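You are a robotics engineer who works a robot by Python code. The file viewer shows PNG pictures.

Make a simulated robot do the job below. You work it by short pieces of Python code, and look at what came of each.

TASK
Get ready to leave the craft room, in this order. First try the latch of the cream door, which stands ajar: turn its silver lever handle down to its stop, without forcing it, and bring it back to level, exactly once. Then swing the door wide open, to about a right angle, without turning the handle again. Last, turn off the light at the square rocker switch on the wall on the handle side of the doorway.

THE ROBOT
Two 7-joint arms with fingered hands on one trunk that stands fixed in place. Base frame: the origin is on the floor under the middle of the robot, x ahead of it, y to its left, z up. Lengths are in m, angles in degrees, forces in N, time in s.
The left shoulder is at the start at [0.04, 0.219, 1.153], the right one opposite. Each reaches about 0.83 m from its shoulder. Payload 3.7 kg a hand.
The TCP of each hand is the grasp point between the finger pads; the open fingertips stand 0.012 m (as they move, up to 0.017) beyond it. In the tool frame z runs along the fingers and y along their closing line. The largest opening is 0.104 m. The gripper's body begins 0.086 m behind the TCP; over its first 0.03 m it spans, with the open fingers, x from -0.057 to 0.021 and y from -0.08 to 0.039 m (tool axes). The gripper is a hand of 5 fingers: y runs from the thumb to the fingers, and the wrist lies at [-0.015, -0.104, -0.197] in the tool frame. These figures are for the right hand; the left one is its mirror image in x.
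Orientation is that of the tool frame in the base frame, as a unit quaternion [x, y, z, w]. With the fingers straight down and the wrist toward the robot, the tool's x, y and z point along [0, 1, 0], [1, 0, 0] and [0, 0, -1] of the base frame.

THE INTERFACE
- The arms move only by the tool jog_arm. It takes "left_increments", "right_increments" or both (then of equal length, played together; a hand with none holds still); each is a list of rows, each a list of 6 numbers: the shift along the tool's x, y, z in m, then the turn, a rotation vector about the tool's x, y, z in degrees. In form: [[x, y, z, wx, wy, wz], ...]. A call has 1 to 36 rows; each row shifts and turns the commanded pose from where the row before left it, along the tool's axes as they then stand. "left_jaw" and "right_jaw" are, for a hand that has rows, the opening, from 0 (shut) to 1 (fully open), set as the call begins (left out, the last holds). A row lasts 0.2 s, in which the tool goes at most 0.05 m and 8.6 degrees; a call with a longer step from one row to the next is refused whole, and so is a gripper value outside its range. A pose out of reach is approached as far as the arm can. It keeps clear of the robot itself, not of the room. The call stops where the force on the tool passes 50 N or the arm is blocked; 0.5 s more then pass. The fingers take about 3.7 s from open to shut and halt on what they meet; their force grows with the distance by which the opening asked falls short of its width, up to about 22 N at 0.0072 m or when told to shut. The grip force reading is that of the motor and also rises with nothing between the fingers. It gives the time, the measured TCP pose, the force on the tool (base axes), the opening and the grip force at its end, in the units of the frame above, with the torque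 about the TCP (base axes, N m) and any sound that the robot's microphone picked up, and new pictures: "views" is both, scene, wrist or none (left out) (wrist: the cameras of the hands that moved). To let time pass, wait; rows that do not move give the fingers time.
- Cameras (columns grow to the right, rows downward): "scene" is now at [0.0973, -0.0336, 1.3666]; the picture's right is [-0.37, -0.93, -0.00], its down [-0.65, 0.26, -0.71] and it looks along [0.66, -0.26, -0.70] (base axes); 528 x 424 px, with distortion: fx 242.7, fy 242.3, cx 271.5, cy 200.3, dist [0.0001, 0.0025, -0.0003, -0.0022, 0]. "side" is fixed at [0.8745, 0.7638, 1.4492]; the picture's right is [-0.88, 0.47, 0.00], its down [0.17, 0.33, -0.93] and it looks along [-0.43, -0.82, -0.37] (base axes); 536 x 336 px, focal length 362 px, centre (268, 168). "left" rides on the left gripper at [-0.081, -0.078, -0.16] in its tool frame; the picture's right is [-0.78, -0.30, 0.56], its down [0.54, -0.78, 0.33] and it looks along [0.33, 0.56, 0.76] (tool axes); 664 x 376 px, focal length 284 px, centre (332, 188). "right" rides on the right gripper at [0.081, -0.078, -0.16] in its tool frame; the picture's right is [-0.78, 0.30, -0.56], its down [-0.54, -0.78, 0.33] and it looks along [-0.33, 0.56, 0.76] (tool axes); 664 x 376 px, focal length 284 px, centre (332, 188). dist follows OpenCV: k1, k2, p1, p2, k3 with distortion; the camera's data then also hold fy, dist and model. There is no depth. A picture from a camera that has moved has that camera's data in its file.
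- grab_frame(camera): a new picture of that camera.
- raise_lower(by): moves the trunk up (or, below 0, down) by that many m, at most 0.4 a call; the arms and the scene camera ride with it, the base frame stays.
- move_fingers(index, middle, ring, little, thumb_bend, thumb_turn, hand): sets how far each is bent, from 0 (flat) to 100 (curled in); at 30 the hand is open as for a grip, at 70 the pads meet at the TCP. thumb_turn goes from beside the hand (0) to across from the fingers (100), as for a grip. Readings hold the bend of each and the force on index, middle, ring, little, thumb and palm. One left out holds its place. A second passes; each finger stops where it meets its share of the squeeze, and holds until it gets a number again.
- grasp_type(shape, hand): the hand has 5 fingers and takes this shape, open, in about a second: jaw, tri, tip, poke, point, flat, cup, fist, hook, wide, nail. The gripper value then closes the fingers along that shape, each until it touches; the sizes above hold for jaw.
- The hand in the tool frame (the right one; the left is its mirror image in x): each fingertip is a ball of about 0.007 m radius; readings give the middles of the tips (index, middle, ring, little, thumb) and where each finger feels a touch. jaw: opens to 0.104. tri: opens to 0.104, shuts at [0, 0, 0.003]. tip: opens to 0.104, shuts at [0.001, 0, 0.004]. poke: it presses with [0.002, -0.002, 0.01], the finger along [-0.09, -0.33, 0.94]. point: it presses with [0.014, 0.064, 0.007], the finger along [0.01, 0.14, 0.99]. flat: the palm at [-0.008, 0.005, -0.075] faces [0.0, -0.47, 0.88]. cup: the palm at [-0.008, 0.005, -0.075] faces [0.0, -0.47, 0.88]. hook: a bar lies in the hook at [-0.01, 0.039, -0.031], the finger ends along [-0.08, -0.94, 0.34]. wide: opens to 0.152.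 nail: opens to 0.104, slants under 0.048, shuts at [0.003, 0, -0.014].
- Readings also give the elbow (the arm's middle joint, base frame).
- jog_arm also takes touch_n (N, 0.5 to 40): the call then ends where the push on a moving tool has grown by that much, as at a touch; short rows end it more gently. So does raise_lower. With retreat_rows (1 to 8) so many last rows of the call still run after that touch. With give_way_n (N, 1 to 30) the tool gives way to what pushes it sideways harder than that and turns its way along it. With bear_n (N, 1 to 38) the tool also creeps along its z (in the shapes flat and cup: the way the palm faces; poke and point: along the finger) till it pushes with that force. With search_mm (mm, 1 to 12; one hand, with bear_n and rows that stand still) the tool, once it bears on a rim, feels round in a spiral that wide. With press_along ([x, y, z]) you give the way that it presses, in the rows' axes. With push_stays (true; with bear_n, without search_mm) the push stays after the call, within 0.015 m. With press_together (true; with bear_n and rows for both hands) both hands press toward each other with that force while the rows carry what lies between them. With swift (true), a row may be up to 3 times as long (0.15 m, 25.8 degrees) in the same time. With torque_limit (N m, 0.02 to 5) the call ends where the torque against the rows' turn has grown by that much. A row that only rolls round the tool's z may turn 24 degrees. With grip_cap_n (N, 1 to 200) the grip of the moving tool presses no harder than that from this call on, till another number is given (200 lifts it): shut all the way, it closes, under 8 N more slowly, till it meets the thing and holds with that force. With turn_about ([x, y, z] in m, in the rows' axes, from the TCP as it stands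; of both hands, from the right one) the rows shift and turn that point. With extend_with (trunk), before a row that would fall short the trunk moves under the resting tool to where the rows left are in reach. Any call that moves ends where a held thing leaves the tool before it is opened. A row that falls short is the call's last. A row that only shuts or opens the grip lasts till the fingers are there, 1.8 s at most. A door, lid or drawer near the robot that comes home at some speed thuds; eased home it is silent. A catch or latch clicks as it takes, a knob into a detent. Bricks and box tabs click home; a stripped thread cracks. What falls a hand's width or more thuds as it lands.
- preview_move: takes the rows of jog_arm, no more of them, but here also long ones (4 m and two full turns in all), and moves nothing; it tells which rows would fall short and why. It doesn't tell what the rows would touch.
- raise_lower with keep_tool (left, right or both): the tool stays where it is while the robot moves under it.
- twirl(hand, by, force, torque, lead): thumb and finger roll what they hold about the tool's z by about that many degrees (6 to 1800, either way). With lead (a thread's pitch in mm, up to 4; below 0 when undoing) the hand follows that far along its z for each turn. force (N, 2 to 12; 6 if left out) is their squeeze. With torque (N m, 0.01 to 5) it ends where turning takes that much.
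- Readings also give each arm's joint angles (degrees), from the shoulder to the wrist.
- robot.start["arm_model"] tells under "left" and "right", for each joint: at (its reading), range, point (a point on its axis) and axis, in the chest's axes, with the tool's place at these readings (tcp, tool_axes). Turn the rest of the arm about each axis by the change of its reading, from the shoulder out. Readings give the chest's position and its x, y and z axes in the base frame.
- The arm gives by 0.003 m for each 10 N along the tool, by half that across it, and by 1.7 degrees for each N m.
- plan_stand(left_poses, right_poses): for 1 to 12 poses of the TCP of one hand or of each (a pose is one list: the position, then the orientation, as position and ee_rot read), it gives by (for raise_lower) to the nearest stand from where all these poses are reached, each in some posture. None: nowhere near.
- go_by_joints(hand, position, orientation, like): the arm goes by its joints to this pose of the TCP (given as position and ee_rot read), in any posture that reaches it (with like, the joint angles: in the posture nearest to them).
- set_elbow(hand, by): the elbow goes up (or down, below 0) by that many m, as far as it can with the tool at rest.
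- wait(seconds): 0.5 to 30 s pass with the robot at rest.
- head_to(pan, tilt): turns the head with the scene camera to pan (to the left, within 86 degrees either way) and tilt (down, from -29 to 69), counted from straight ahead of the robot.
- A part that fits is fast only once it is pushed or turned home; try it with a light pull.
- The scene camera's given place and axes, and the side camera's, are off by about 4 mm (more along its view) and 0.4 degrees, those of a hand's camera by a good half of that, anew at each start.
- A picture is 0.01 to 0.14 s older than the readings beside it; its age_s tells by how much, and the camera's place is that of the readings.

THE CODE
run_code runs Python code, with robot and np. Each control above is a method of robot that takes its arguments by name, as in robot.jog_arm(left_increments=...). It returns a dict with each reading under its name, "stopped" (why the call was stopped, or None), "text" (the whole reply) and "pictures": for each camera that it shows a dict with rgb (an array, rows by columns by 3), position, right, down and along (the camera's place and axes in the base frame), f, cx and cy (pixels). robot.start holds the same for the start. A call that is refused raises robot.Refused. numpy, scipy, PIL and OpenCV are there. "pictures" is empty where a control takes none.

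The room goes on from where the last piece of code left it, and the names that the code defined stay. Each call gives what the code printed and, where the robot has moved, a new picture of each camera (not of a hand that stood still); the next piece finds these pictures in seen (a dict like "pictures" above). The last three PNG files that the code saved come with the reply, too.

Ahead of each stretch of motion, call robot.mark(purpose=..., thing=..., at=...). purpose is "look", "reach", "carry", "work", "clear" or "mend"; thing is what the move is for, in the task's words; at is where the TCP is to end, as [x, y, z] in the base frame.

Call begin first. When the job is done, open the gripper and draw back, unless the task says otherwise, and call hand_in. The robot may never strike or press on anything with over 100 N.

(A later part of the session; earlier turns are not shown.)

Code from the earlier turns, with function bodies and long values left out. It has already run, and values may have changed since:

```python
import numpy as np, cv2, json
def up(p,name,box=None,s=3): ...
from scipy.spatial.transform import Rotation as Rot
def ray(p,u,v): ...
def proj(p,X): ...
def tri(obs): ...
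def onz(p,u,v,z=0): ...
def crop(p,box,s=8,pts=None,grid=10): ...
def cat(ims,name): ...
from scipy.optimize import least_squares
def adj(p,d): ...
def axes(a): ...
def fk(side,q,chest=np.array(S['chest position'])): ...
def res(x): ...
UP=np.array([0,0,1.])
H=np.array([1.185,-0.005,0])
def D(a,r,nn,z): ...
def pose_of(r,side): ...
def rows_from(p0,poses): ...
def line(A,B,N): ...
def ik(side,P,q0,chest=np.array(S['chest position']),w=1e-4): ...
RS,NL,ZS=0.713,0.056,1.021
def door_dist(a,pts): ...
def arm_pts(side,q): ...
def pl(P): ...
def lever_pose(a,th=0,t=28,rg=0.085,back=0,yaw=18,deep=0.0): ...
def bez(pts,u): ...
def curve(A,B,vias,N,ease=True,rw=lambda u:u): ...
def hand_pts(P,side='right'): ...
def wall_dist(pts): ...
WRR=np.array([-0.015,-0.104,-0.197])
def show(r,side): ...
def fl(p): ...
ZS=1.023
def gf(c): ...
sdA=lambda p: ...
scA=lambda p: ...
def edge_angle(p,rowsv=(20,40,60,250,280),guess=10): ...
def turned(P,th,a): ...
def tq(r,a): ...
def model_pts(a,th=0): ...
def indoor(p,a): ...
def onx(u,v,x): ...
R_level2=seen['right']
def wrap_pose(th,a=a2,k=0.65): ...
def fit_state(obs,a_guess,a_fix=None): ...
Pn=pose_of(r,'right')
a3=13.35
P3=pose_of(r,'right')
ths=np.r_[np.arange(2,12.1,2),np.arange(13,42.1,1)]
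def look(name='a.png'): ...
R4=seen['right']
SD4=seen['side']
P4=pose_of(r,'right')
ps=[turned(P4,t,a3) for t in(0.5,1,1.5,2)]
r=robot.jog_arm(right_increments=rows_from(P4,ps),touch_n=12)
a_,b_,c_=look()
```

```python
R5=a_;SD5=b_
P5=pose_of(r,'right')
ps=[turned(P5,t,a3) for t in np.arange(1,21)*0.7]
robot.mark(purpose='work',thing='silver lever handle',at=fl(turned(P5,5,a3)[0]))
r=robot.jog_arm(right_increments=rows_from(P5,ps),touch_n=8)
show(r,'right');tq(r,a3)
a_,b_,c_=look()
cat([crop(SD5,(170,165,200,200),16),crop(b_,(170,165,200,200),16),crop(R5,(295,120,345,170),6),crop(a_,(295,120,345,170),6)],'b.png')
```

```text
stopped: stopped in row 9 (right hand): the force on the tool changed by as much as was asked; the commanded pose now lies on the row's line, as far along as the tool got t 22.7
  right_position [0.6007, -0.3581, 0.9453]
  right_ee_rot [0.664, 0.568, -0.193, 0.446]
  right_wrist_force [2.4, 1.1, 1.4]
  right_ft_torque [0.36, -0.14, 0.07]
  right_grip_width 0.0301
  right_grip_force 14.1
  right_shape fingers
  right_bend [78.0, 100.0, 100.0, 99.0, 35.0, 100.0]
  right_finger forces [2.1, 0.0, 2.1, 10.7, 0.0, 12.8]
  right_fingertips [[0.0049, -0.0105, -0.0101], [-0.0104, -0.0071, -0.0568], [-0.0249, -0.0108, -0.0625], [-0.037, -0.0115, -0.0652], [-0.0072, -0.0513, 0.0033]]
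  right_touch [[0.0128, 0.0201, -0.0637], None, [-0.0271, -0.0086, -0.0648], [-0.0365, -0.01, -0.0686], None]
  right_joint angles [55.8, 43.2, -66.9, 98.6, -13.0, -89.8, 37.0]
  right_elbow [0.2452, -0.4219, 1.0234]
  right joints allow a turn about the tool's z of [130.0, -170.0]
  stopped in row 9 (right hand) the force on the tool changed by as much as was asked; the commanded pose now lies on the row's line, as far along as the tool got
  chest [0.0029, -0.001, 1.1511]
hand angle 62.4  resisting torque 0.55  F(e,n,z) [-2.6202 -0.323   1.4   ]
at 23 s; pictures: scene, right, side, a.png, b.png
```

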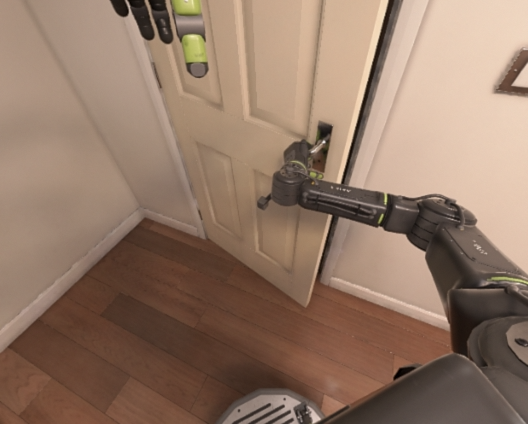

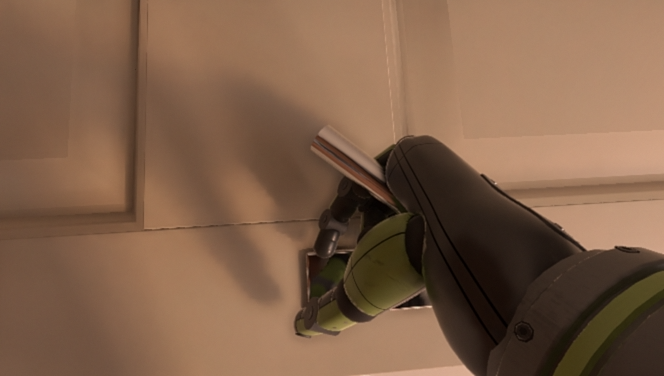

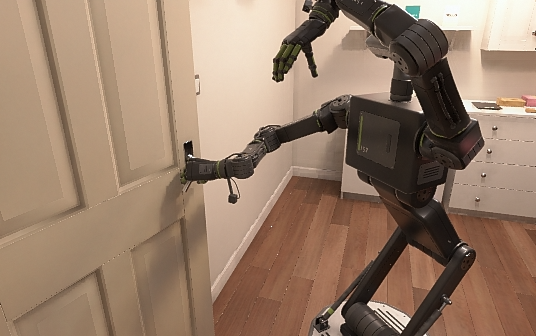

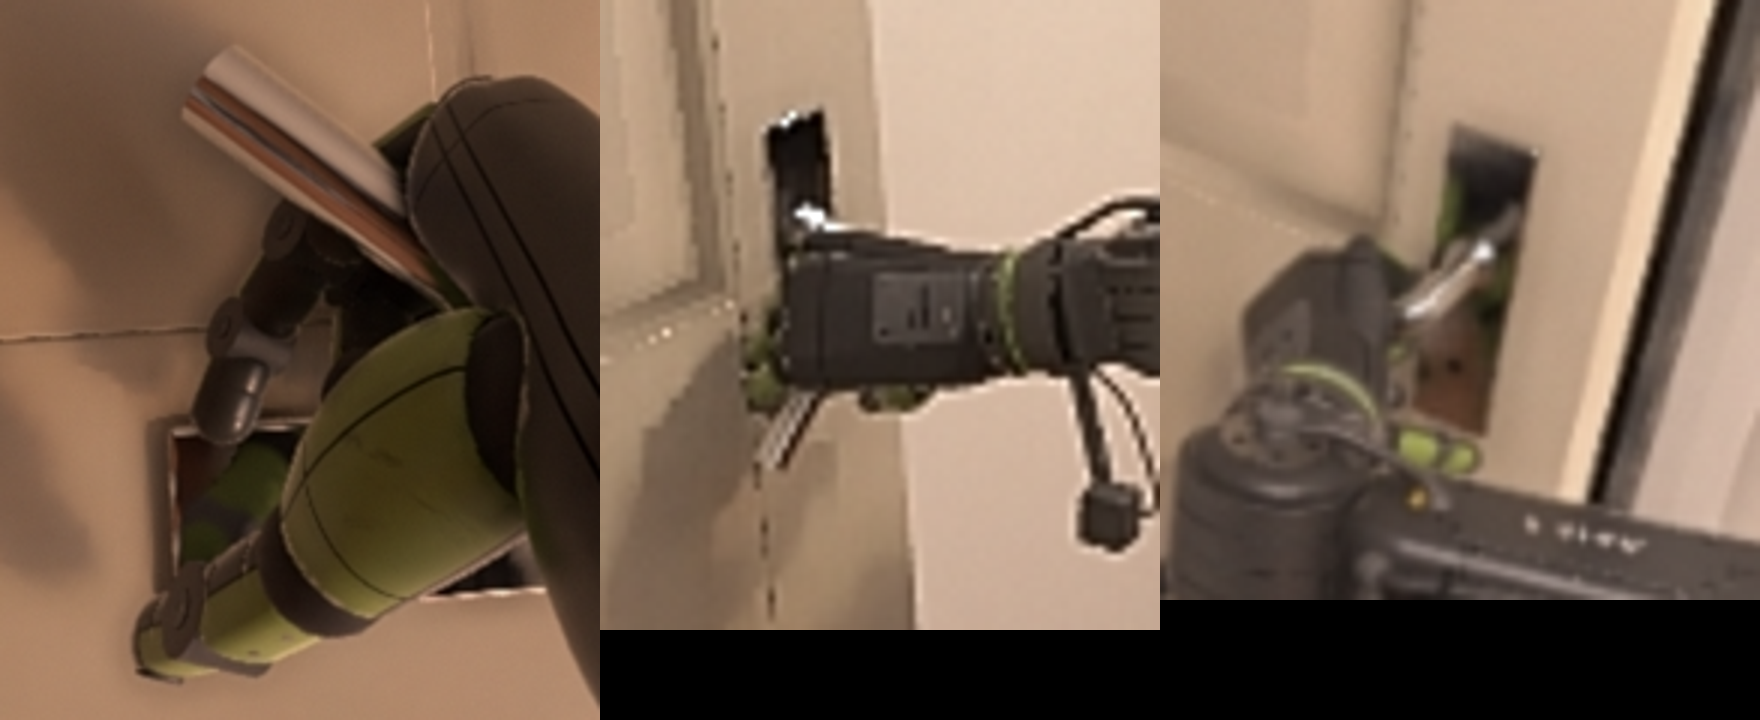

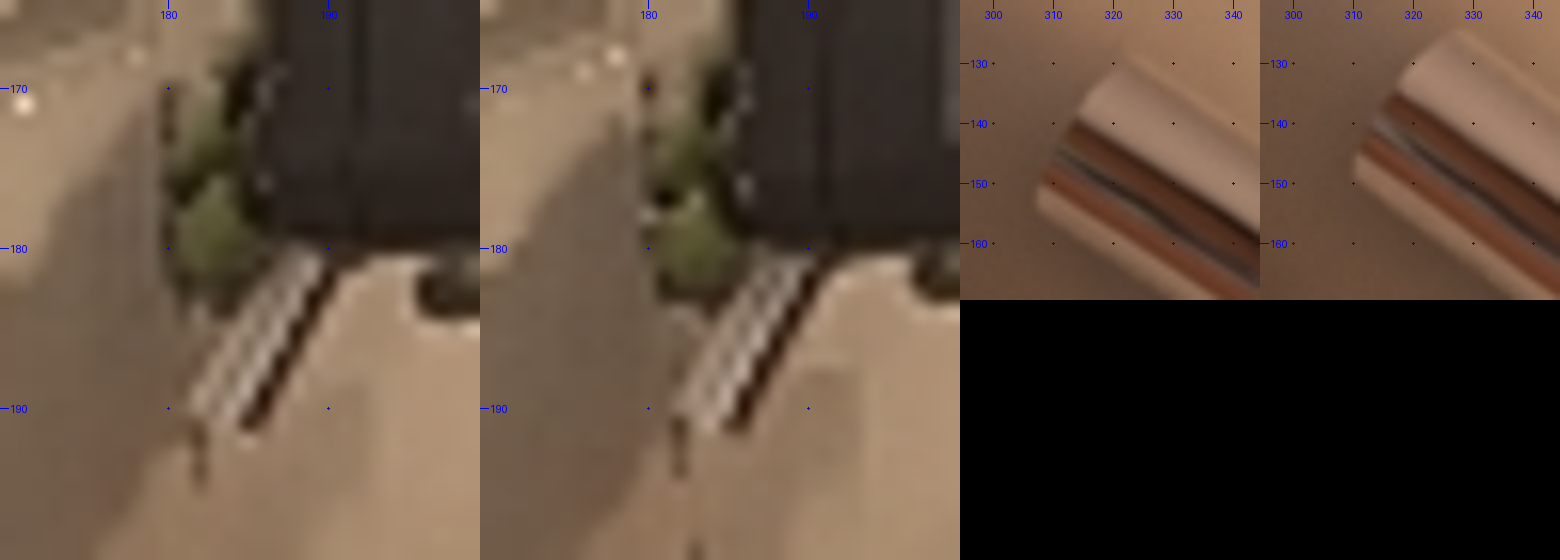

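```python
P6=pose_of(r,'right')
Lv=turned(P3,-14,a3);Le=turned(P6,-39.5,a3)
print(Lv[0]+Lv[1]@[0.01,0.01,-0.06],Le[0]+Le[1]@[0.01,0.01,-0.06])
Lv0=turned(Lv,39.5,a3)
ps=[]
N=12
for u,B in zip(np.linspace(0,1,N+1)[1:],line(P6,Lv0,N)):
    w=0.35*u+0.65*(3*u*u-2*u**3)
    ps.append(turned(B,-39.5*w,a3))
robot.mark(purpose='work',thing='silver lever handle',at=fl(ps[-1][0]))
r=robot.jog_arm(right_increments=rows_from(P6,ps))
show(r,'right');tq(r,a3)
a_,b_,c_=look()
cat([crop(a_,(270,115,440,376),4,model_pts(a3,2.7)),crop(sdA(b_),(160,125,220,200),12,model_pts(a3,0))],'b.png')
```

```text
[ 0.6137 -0.2939  1.0213] [ 0.6132 -0.2936  1.0203]
stopped: None t 25.5
  right_position [0.6377, -0.3356, 0.9828]
  right_ee_rot [0.764, 0.421, 0.129, 0.471]
  right_wrist_force [0.1, -1.1, 1.6]
  right_ft_torque [0.08, 0.0, 0.04]
  right_grip_width 0.0298
  right_grip_force 16.4
  right_shape fingers
  right_bend [79.0, 100.0, 100.0, 100.0, 35.0, 100.0]
  right_finger forces [0.0, 0.0, 1.1, 15.3, 0.1, 15.9]
  right_fingertips [[0.0044, -0.0129, -0.0123], [-0.0104, -0.0071, -0.0568], [-0.0244, -0.0098, -0.0637], [-0.0356, -0.0103, -0.0658], [-0.0072, -0.0513, 0.0033]]
  right_touch [None, None, [-0.0266, -0.0097, -0.0664], [-0.0324, -0.0124, -0.0701], None]
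  right_joint angles [49.9, 39.3, -60.5, 95.2, -34.3, -84.3, 75.1]
  right_elbow [0.2443, -0.405, 0.9944]
  right joints allow a turn about the tool's z of [140.0, -270.0]
  heard thud
  chest [0.0025, -0.0025, 1.1516]
hand angle 19.9  resisting torque 0.14  F(e,n,z) [ 0.4921 -0.9889  1.6   ]
at 26 s; pictures: scene, right, side, a.png, b.png
```

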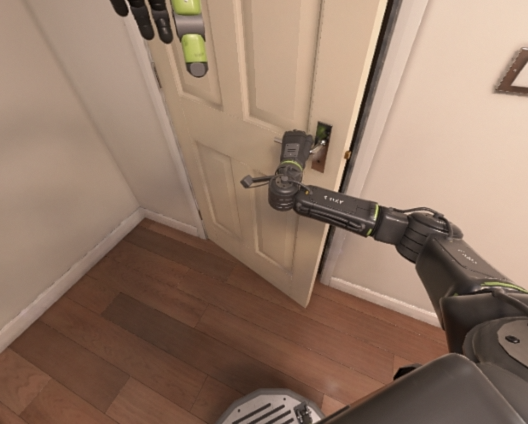

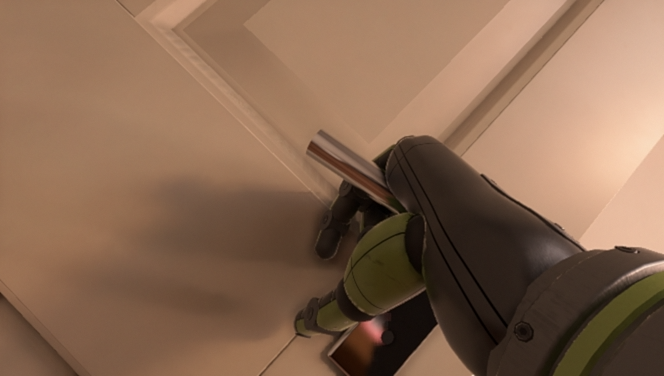

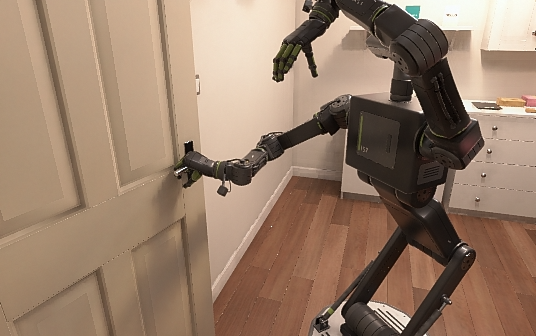

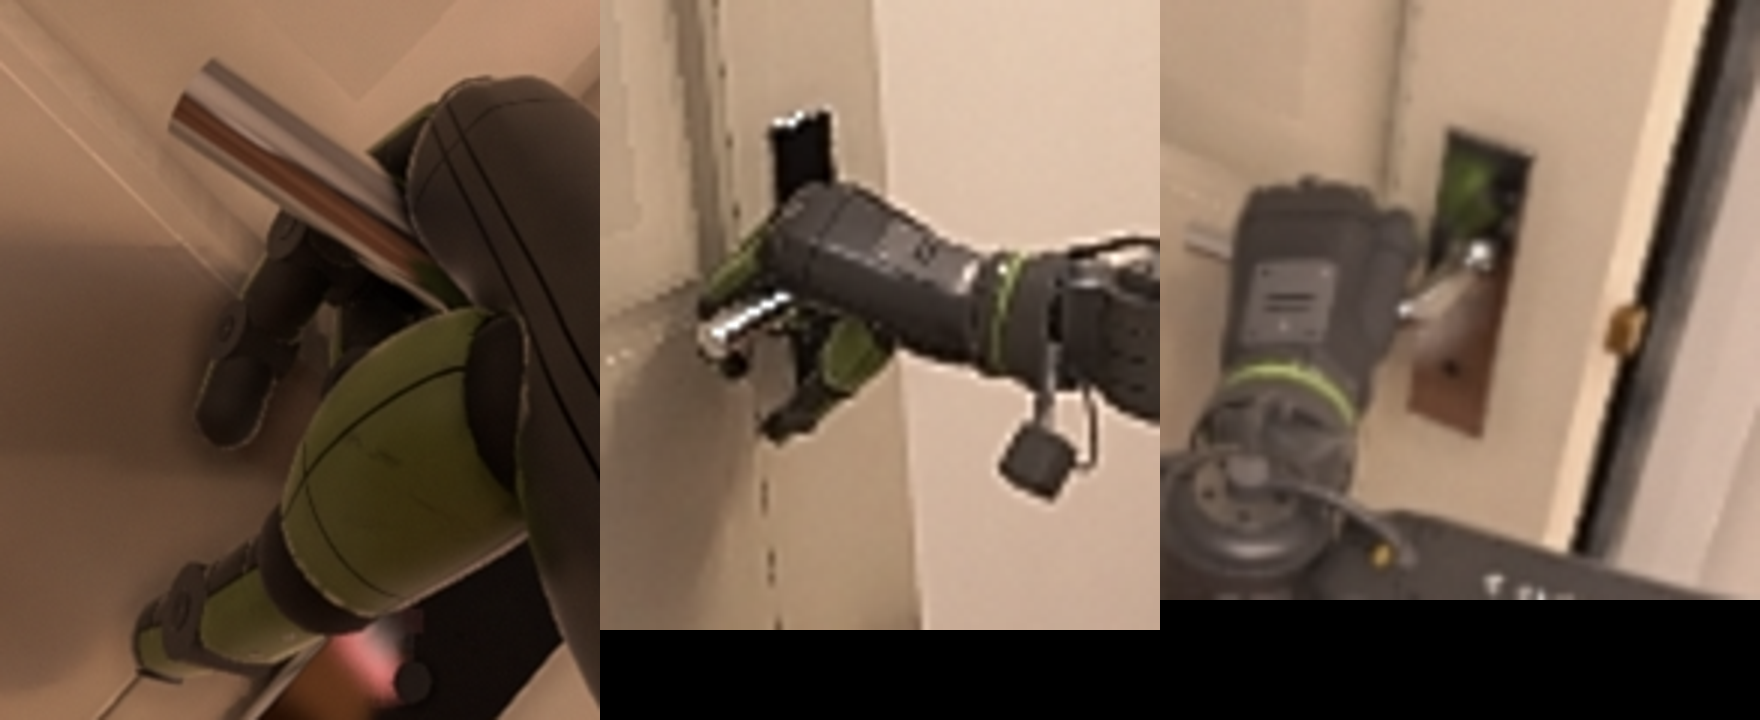

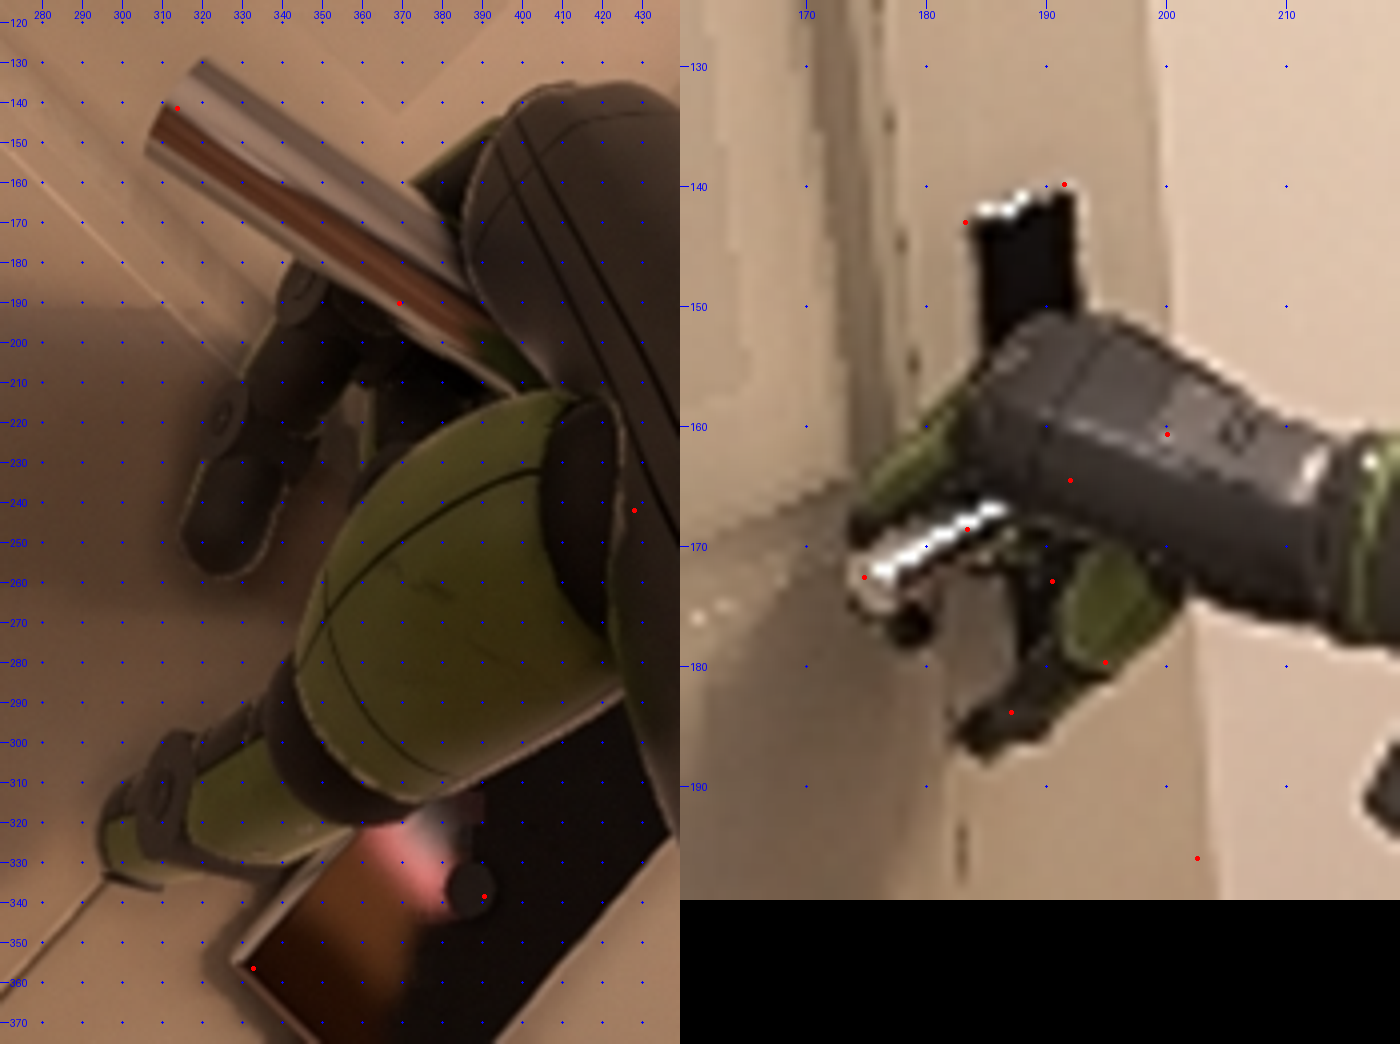

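```python
a4=13.6
P7=pose_of(r,'right')
def swung(P,da):
    Q=Rot.from_euler('z',-da,degrees=True).as_matrix();return H+Q@(P[0]-H),Q@P[1]
sm=lambda u:3*u*u-2*u**3
ps=[swung((P7[0]+[0,0,0.0008],P7[1]),(35-a4)*(0.15*u+0.85*sm(u))) for u in np.linspace(0,1,16)[1:]]
pv=robot.preview_move(right_increments=rows_from(P7,ps));print(pv['text'])
if pv['text'].startswith('every row'):
    robot.mark(purpose='work',thing='cream door',at=fl(ps[-1][0]))
    r=robot.jog_arm(right_increments=rows_from(P7,ps))
    show(r,'right');print(pl(ps[-1]))
```

```text
every row is in reach
right fingertips at the last pose, as now bent (base frame): [[0.549, -0.098, 0.978], [0.524, -0.071, 1.009], [0.509, -0.072, 1.012], [0.498, -0.075, 1.016], [0.528, -0.1, 0.939]]
stopped: None t 29.0
  right_position [0.5564, -0.1124, 0.9838]
  right_ee_rot [0.828, 0.273, 0.04, 0.488]
  right_wrist_force [0.8, 1.2, 0.6]
  right_ft_torque [0.08, 0.08, -0.13]
  right_grip_width 0.0298
  right_grip_force 14.1
  right_shape fingers
  right_bend [79.0, 100.0, 100.0, 100.0, 35.0, 100.0]
  right_finger forces [0.0, 0.0, 0.1, 14.3, 0.0, 14.5]
  right_fingertips [[0.0044, -0.0129, -0.0123], [-0.0104, -0.0071, -0.0568], [-0.0252, -0.0092, -0.062], [-0.0362, -0.0107, -0.0671], [-0.0072, -0.0513, 0.0033]]
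  right_touch [None, None, None, [-0.0318, -0.0129, -0.0696], None]
  right_joint angles [46.2, -6.6, -56.3, 74.1, -67.8, -115.3, 59.2]
  right_elbow [0.2703, -0.1694, 0.9436]
  right joints allow a turn about the tool's z of [10.0, -210.0]
  chest [0.0019, 0.0005, 1.1513]
[0.5548048870764212, -0.11310998865617267, 0.9836, 0.8291227167809784, 0.2719096944331117, 0.03931949888151796, 0.4869030864543042]
at 29 s; pictures: scene, right, side
```

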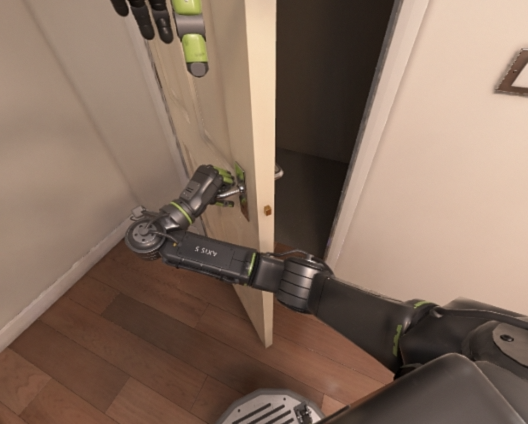

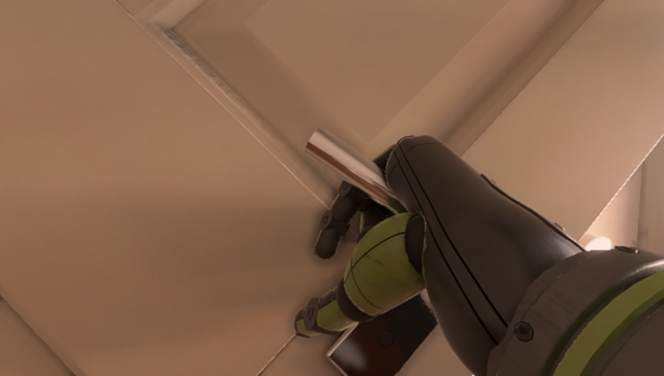

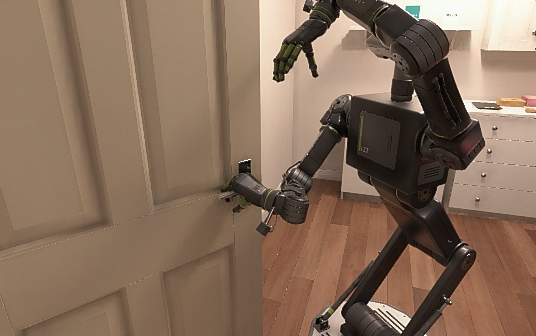

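```python
P8=pose_of(r,'right');a5=35.0
SC35=seen['scene'];SD35=seen['side']
mp=np.vstack([model_pts(a5),[D(a5,0.7745,-0.042,z) for z in(0.01,0.6,0.85,1.15,1.3)]])
cat([crop(scA(SC35),(180,0,310,360),3,mp,grid=20),crop(sdA(SD35),(205,140,285,230),8,mp)],'a.png')
e,n=axes(a5)
print('TCP',indoor(P8[0],a5),'n,up,e in tool',n@P8[1],UP@P8[1],e@P8[1])
print('lever in tool',(model_pts(a5)[:4]-P8[0])@P8[1])
B0=np.array([0,0.005,-0.063]);Bw=P8[0]+P8[1]@B0
def rel(bar,yaw,sl=0):
    Rm=Rot.from_euler('z',yaw,degrees=True).as_matrix()@P8[1];return Bw+sl*e-Rm@np.array(bar),Rm
for yw in(0,8,14,20):
    ps=[rel([0,-0.01,-0.042],yw*0.2),rel([0,-0.016,-0.02],yw*0.45),rel([0,-0.016,0.005],yw*0.7),rel([0,-0.012,0.035],yw)]
    print(yw,robot.preview_move(right_increments=rows_from(P8,ps))['text'].split('\n')[0][:160])
    for P in ps:print('   ',indoor(P[0]+np.array([[-0.027,0.008,0],[-0.027,0.036,0],[-0.042,0.035,-0.01],[0,-0.045,0.003]])@P[1].T,a5)[:,1])
```

```text
TCP [[0.6377 0.0034 0.9838]] n,up,e in tool [ 0.3365 -0.4406 -0.8322] [-0.2002  0.8301 -0.5204] [-0.9201 -0.3418 -0.1911]
lever in tool [[-0.059  -0.018  -0.0775]
 [-0.0222 -0.0044 -0.0699]
 [ 0.0146  0.0093 -0.0622]
 [ 0.0495  0.0223 -0.055 ]]
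0 right hand would fall short: row 4 (row 4: the arm would meet the robot's body; short by 0.017 m and 0.0 degrees; no clear posture reaches the last pose from he
    [ 0.0016 -0.0107 -0.007   0.0316]
    [0.0173 0.005  0.0087 0.0473]
    [0.0381 0.0258 0.0295 0.0681]
    [0.0648 0.0525 0.0562 0.0948]
8 every row is in reach
    [ 0.0014 -0.0107 -0.0074  0.0315]
    [0.0166 0.0049 0.0076 0.0469]
    [0.0365 0.0251 0.0273 0.067 ]
    [0.0613 0.0504 0.0519 0.092 ]
14 every row is in reach
    [ 0.0012 -0.0107 -0.0077  0.0314]
    [0.0161 0.0049 0.0068 0.0467]
    [0.0353 0.0248 0.0257 0.0661]
    [0.0585 0.0489 0.0486 0.0894]
20 every row is in reach
    [ 0.001  -0.0106 -0.008   0.0314]
    [0.0158 0.0051 0.0062 0.0465]
    [0.0343 0.0247 0.0244 0.0651]
    [0.0557 0.0474 0.0454 0.0864]
at 29 s; pictures: scene, side, a.png
```

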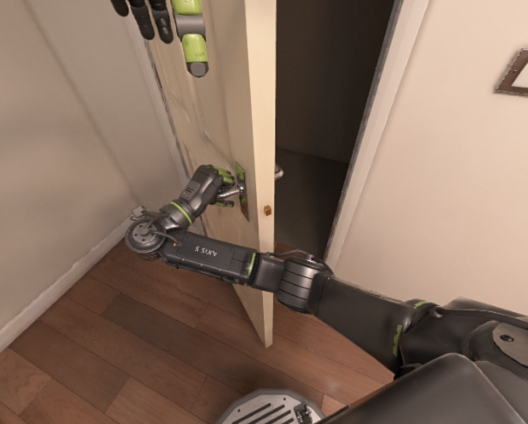

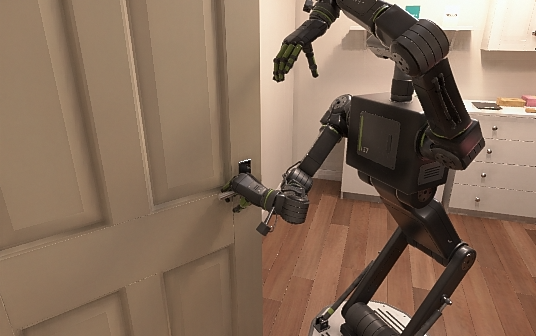

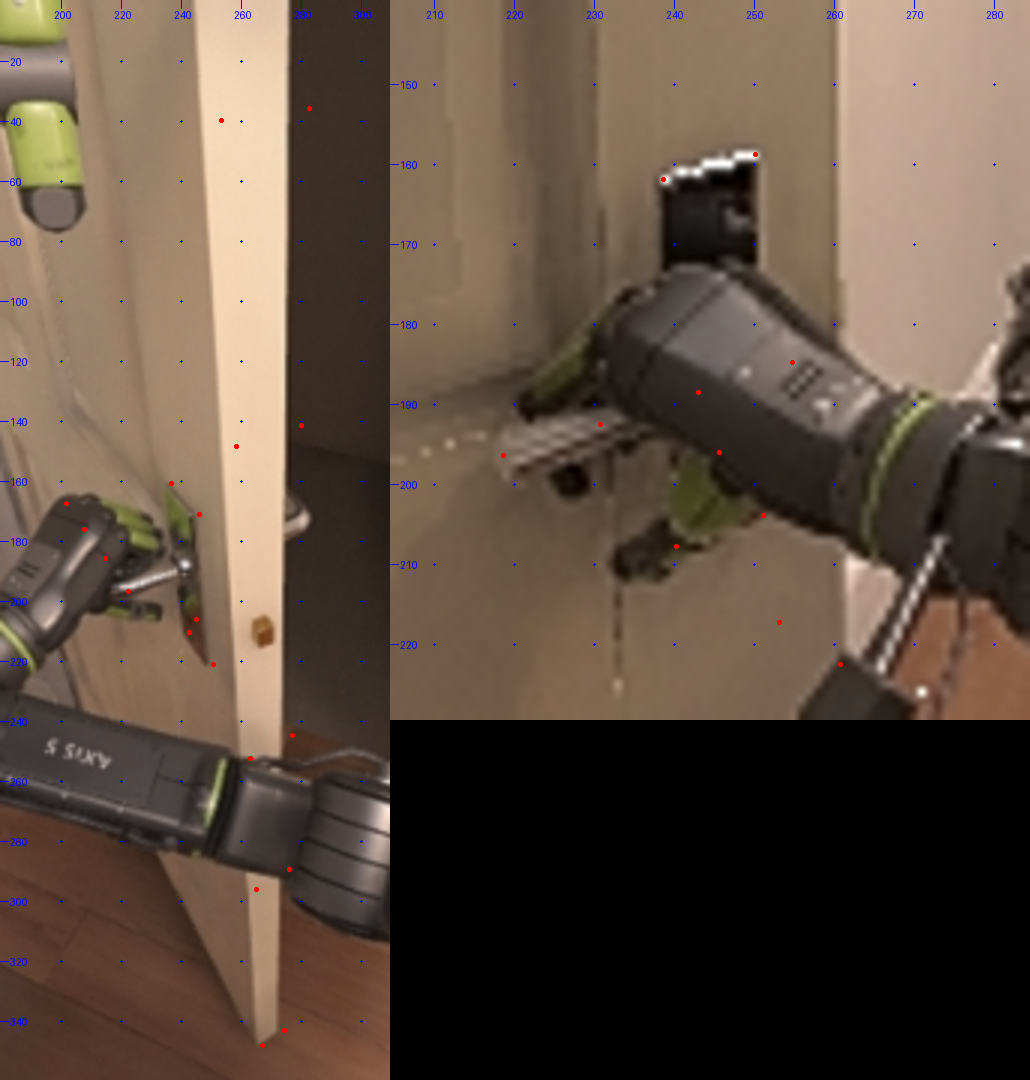

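```python
robot.mark(purpose='clear',thing='silver lever handle',at=fl(P8[0]))
r=robot.move_fingers(hand='right',index=77,middle=79,ring=79,little=76,thumb_bend=28)
show(r,'right')
```

```text
stopped: None t 31.0
  left_mean force [-0.12, 0.08, -0.12]
  right_position [0.5561, -0.1129, 0.9839]
  right_ee_rot [0.828, 0.276, 0.042, 0.487]
  right_wrist_force [0.4, 0.1, 1.0]
  right_mean force [0.05, 0.55, 1.3]
  right_ft_torque [0.06, 0.04, -0.07]
  right_grip_width 0.0398
  right_grip_force 0.2
  right_shape fingers
  right_bend [77.0, 84.0, 84.0, 85.0, 30.0, 100.0]
  right_finger forces [0.1, 0.0, 0.1, 0.1, 0.0, 1.0]
  right_fingertips [[0.0048, -0.0081, -0.0071], [-0.0087, -0.0096, -0.0263], [-0.0251, -0.0121, -0.0307], [-0.0338, -0.0094, -0.042], [-0.0078, -0.0595, -0.0006]]
  right_joint angles [46.1, -6.4, -56.4, 74.6, -67.7, -115.2, 59.1]
  right_elbow [0.2752, -0.1655, 0.942]
  chest [0.002, 0.0003, 1.1513]
at 31 s; pictures: scene, right, side
```

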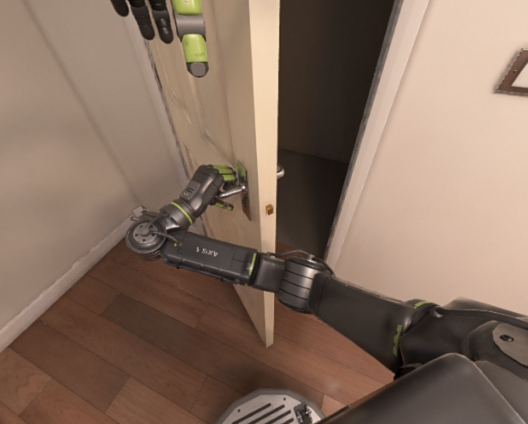

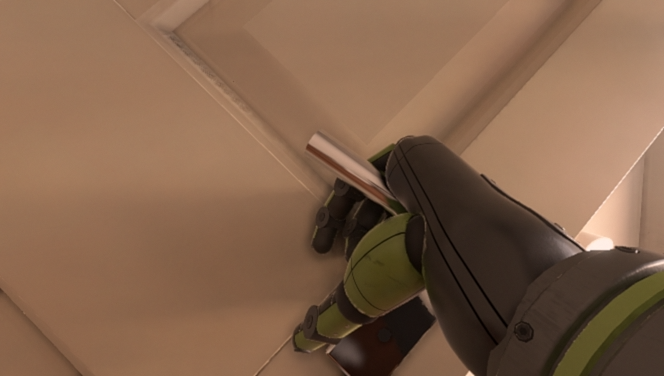

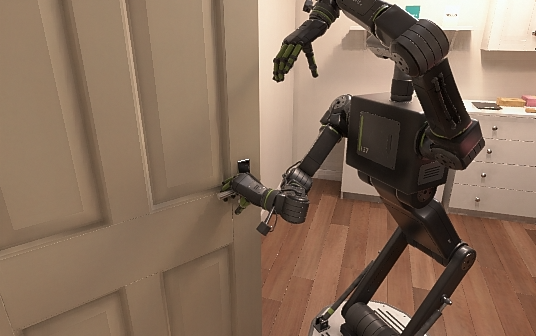

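```python
from scipy.interpolate import PchipInterpolator, CubicSpline
from scipy.spatial.transform import RotationSpline
P8=pose_of(r,'right');Bw=P8[0]+P8[1]@B0
Rz=lambda d:Rot.from_euler('z',d,degrees=True).as_matrix()
def through(keys,ks):
    pp=PchipInterpolator(ks,np.array([k[0] for k in keys]));rs=RotationSpline(ks,Rot.from_matrix([k[1] for k in keys]))
    return [(pp(i),rs(i).as_matrix()) for i in range(1,ks[-1]+1)]
def hand_R(dirdeg,t,roll=0):
    f=np.array([np.cos(np.radians(dirdeg)),np.sin(np.radians(dirdeg)),0]);tt=np.radians(t)
    y=np.sin(tt)*f+np.cos(tt)*UP;z=np.cos(tt)*f-np.sin(tt)*UP
    return Rot.from_rotvec(f*np.radians(roll)).as_matrix()@np.array([np.cross(y,z),y,z]).T
HP=np.array([[x,y,z] for x in(-0.05,-0.015,0.02) for y,z in[(-0.008,0.003),(0.035,-0.03),(0.045,-0.07),(0.02,-0.1),(-0.068,0.008),(-0.068,-0.129)]]+[[0.1,-0.078,-0.16]])
keys=[P8,rel([0,-0.018,-0.047],0.5),rel([0,-0.029,-0.025],2),rel([0,-0.030,0.002],5),rel([0,-0.034,0.030],8,0.012),
      (np.array([0.46,-0.055,1.10]),hand_R(-58,24,-14)),(np.array([0.345,-0.10,1.08]),hand_R(-70,18,-6)),(np.array([0.325,-0.22,1.07]),hand_R(-74,14,0)),(np.array([0.325,-0.33,1.08]),hand_R(-72,12,0))]
psA=through(keys,[0,2,4,6,8,11,15,18,22])
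print(robot.preview_move(right_increments=rows_from(P8,psA))['text'].split('\n')[0])
lev35=np.array([D(a5,RS-x,NL,ZS) for x in np.linspace(0,0.118,13)]+[D(a5,RS,m,ZS) for m in np.linspace(0,NL,6)])
for P,row in zip(psA,rows_from(P8,psA)):
    hp=hand_pts(P);print(P[0],P[0]+P[1]@WRR,'door %.3f lever %.3f step %.3f %.1f'%(door_dist(a5,hp).min(),np.linalg.norm(hp[:,None]-lev35[None],axis=2).min(),np.linalg.norm(row[:3]),np.linalg.norm(row[3:])))
```

```text
right hand would fall short: row 12, 13, 14 (row 12: the arm would meet the robot's body; short by 0.015 m and 2.0 degrees; another posture of the arm reaches the last pose; with extend_with the robot looks for a place from which the rows are in reach)
[ 0.5594 -0.1116  0.9985] [0.4361 0.0735 1.0182] door 0.000 lever 0.040 step 0.015 0.2
[ 0.5606 -0.1088  1.0113] [0.4365 0.0758 1.031 ] door 0.000 lever 0.035 step 0.013 0.3
[ 0.56   -0.1032  1.0224] [0.434  0.08   1.0422] door 0.000 lever 0.033 step 0.012 0.6
[ 0.5584 -0.0951  1.0319] [0.4295 0.0861 1.0516] door 0.002 lever 0.028 step 0.013 0.9
[ 0.5551 -0.0849  1.0395] [0.4221 0.0933 1.0589] door 0.012 lever 0.018 step 0.013 1.3
[ 0.5495 -0.074   1.0469] [0.4112 0.1002 1.0666] door 0.022 lever 0.013 step 0.014 1.7
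[ 0.5405 -0.063   1.0554] [0.3967 0.1065 1.0764] door 0.033 lever 0.018 step 0.017 1.9
[ 0.5275 -0.0563  1.0648] [0.3803 0.1104 1.0845] door 0.041 lever 0.015 step 0.017 1.2
[ 0.5092 -0.0556  1.0784] [0.3631 0.1128 1.0907] door 0.045 lever 0.023 step 0.023 2.2
[ 0.4855 -0.0551  1.0931] [0.3444 0.1179 1.0941] door 0.051 lever 0.035 step 0.028 3.6
[ 0.46  -0.055  1.1  ] [0.3268 0.1239 1.0892] door 0.058 lever 0.044 step 0.026 4.0
[ 0.4299 -0.0586  1.0976] [0.3062 0.1262 1.0778] door 0.067 lever 0.058 step 0.030 3.7
[ 0.3952 -0.0685  1.092 ] [0.282  0.1221 1.0657] door 0.076 lever 0.082 step 0.036 3.8
[ 0.3642 -0.0828  1.0854] [0.2615 0.1129 1.054 ] door 0.075 lever 0.105 step 0.035 3.8
[ 0.345 -0.1    1.08 ] [0.2522 0.0998 1.0437] door 0.074 lever 0.121 step 0.026 3.7
[ 0.3351 -0.1318  1.0756] [0.2508 0.0706 1.0335] door 0.069 lever 0.133 step 0.034 3.4
[ 0.3278 -0.1783  1.0717] [0.2501 0.0254 1.0235] door 0.079 lever 0.136 step 0.047 2.8
[ 0.325 -0.22   1.07 ] [ 0.251  -0.0162  1.0167] door 0.091 lever 0.112 step 0.042 2.0
[ 0.325  -0.2519  1.0705] [ 0.2514 -0.0487  1.0141] door 0.095 lever 0.101 step 0.032 1.0
[ 0.325  -0.2813  1.0721] [ 0.2496 -0.0793  1.014 ] door 0.073 lever 0.103 step 0.029 0.7
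[ 0.325  -0.3075  1.0752] [ 0.2468 -0.107   1.0158] door 0.059 lever 0.110 step 0.026 0.9
[ 0.325 -0.33   1.08 ] [ 0.2445 -0.1308  1.0192] door 0.055 lever 0.116 step 0.023 0.8
at 31 s; pictures: scene, side
```

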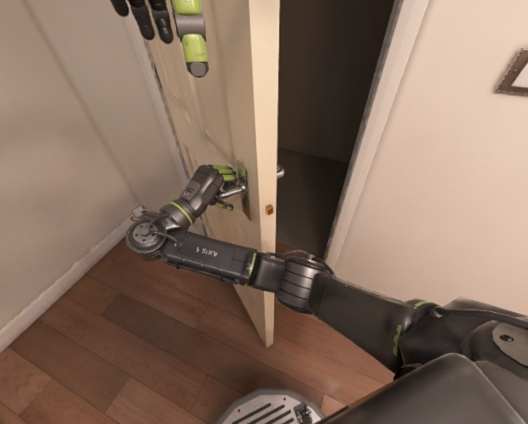

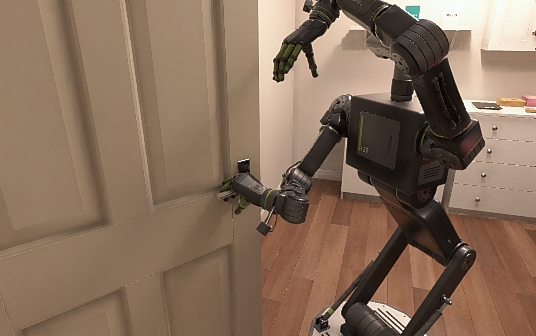

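```python
for k5,k6 in[(([0.465,-0.075,1.11],-60,24),([0.355,-0.125,1.10],-72,16)),(([0.465,-0.072,1.10],-58,20),([0.355,-0.125,1.08],-70,14)),(([0.465,-0.07,1.12],-62,24),([0.355,-0.125,1.12],-76,18))]:
    keys=[P8,rel([0,-0.018,-0.046],0.5),rel([0,-0.029,-0.025],2),rel([0,-0.030,0.002],5),rel([0,-0.034,0.030],8,0.012),
      (np.array(k5[0]),hand_R(k5[1],k5[2],-14)),(np.array(k6[0]),hand_R(k6[1],k6[2],-6)),(np.array([0.33,-0.28,1.08]),hand_R(-76,12,0)),(np.array([0.32,-0.48,1.11]),hand_R(-70,10,0))]
    psA=through(keys,[0,2,4,6,8,11,15,19,25])
    tx=robot.preview_move(right_increments=rows_from(P8,psA))['text'].split('\n')[0];rw=np.array(rows_from(P8,psA))
    print(tx[:140],np.linalg.norm(rw[:,:3],axis=1).max(),np.linalg.norm(rw[:,3:],axis=1).max())
    print(np.round([door_dist(a5,hand_pts(P)).min() for P in psA],3));print(np.round([np.linalg.norm(hand_pts(P)[:,None]-lev35[None],axis=2).min() for P in psA],3))
    if tx.startswith('every'):break
```

```text
every row is in reach 0.045799293587811846 4.546668752269339
[0.    0.    0.    0.002 0.012 0.022 0.033 0.041 0.042 0.041 0.039 0.045 0.051 0.048 0.052 0.058 0.071 0.087 0.063 0.043 0.048 0.059 0.077 0.101 0.127]
[0.039 0.035 0.033 0.028 0.018 0.013 0.019 0.015 0.019 0.03  0.03  0.044 0.071 0.097 0.114 0.125 0.114 0.091 0.09  0.1   0.111 0.129 0.153 0.179 0.205]
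at 31 s; pictures: scene, side
```

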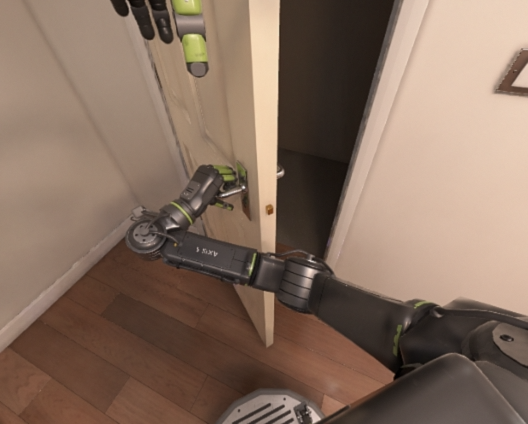

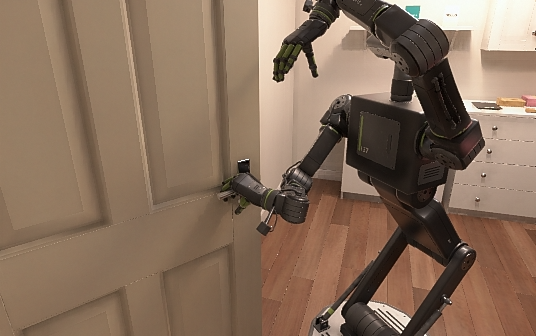

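```python
keys[4]=rel([0,-0.032,0.034],8,0.012)
keys[7]=(np.array([0.318,-0.28,1.08]),hand_R(-76,12,0))
psA=through(keys,[0,2,4,6,8,11,15,19,25])
levf=np.array([D(a5,RS-x,NL,ZS) for x in np.linspace(0.005,0.118,60)]+[D(a5,RS,m,ZS) for m in np.linspace(0,NL-0.005,20)])
ft=np.array([[0.0048,-0.0081,-0.0071],[-0.009,-0.010,-0.013],[-0.025,-0.012,-0.016],[-0.0078,-0.0595,-0.0006]])
dd=np.array([np.linalg.norm((P[0]+ft@P[1].T)[:,None]-levf[None],axis=2).min(1) for P in psA[:12]]);print(dd.T)
tx=robot.preview_move(right_increments=rows_from(P8,psA))['text'];print(tx)
if tx.startswith('every') and dd.min()>0.017:
    robot.mark(purpose='clear',thing='silver lever handle',at=fl(psA[-1][0]))
    r=robot.jog_arm(right_increments=rows_from(P8,psA))
    show(r,'right')
```

```text
[[0.0495 0.0407 0.0328 0.0254 0.0192 0.0201 0.031  0.0445 0.0587 0.0748 0.0832 0.0886]
 [0.0464 0.0385 0.0318 0.0261 0.0221 0.0243 0.0347 0.0477 0.0625 0.0791 0.09   0.0986]
 [0.0469 0.04   0.0344 0.0297 0.0264 0.028  0.0365 0.0488 0.0644 0.0841 0.0979 0.1099]
 [0.0768 0.0638 0.0518 0.0406 0.0312 0.0249 0.0266 0.0319 0.0314 0.0415 0.0555 0.0728]]
every row is in reach
right fingertips at the last pose, as now bent (base frame): [[0.317, -0.469, 1.102], [0.297, -0.455, 1.104], [0.28, -0.456, 1.102], [0.269, -0.45, 1.106], [0.304, -0.472, 1.05]]
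stopped: None t 37.1
  right_position [0.3144, -0.4788, 1.1079]
  right_ee_rot [0.754, 0.129, 0.11, 0.635]
  right_wrist_force [-1.2, -0.2, 0.5]
  right_ft_torque [0.0, 0.0, -0.02]
  right_grip_width 0.0396
  right_grip_force 0.0
  right_shape fingers
  right_bend [77.0, 79.0, 79.0, 76.0, 30.0, 100.0]
  right_finger forces [0.0, 0.1, 0.1, 0.0, 0.1, 0.0]
  right_fingertips [[0.0048, -0.0081, -0.0071], [-0.01, -0.0091, -0.0141], [-0.0252, -0.0102, -0.0175], [-0.0369, -0.0033, -0.0202], [-0.0078, -0.0595, -0.0006]]
  right_joint angles [-13.0, 39.5, 1.4, 143.7, -75.7, -89.1, 57.8]
  right_elbow [0.0037, -0.4226, 0.9107]
  right joints allow a turn about the tool's z of [200.0, 0.0]
  chest [-0.0005, -0.0024, 1.1526]
at 37 s; pictures: scene, right, side
```

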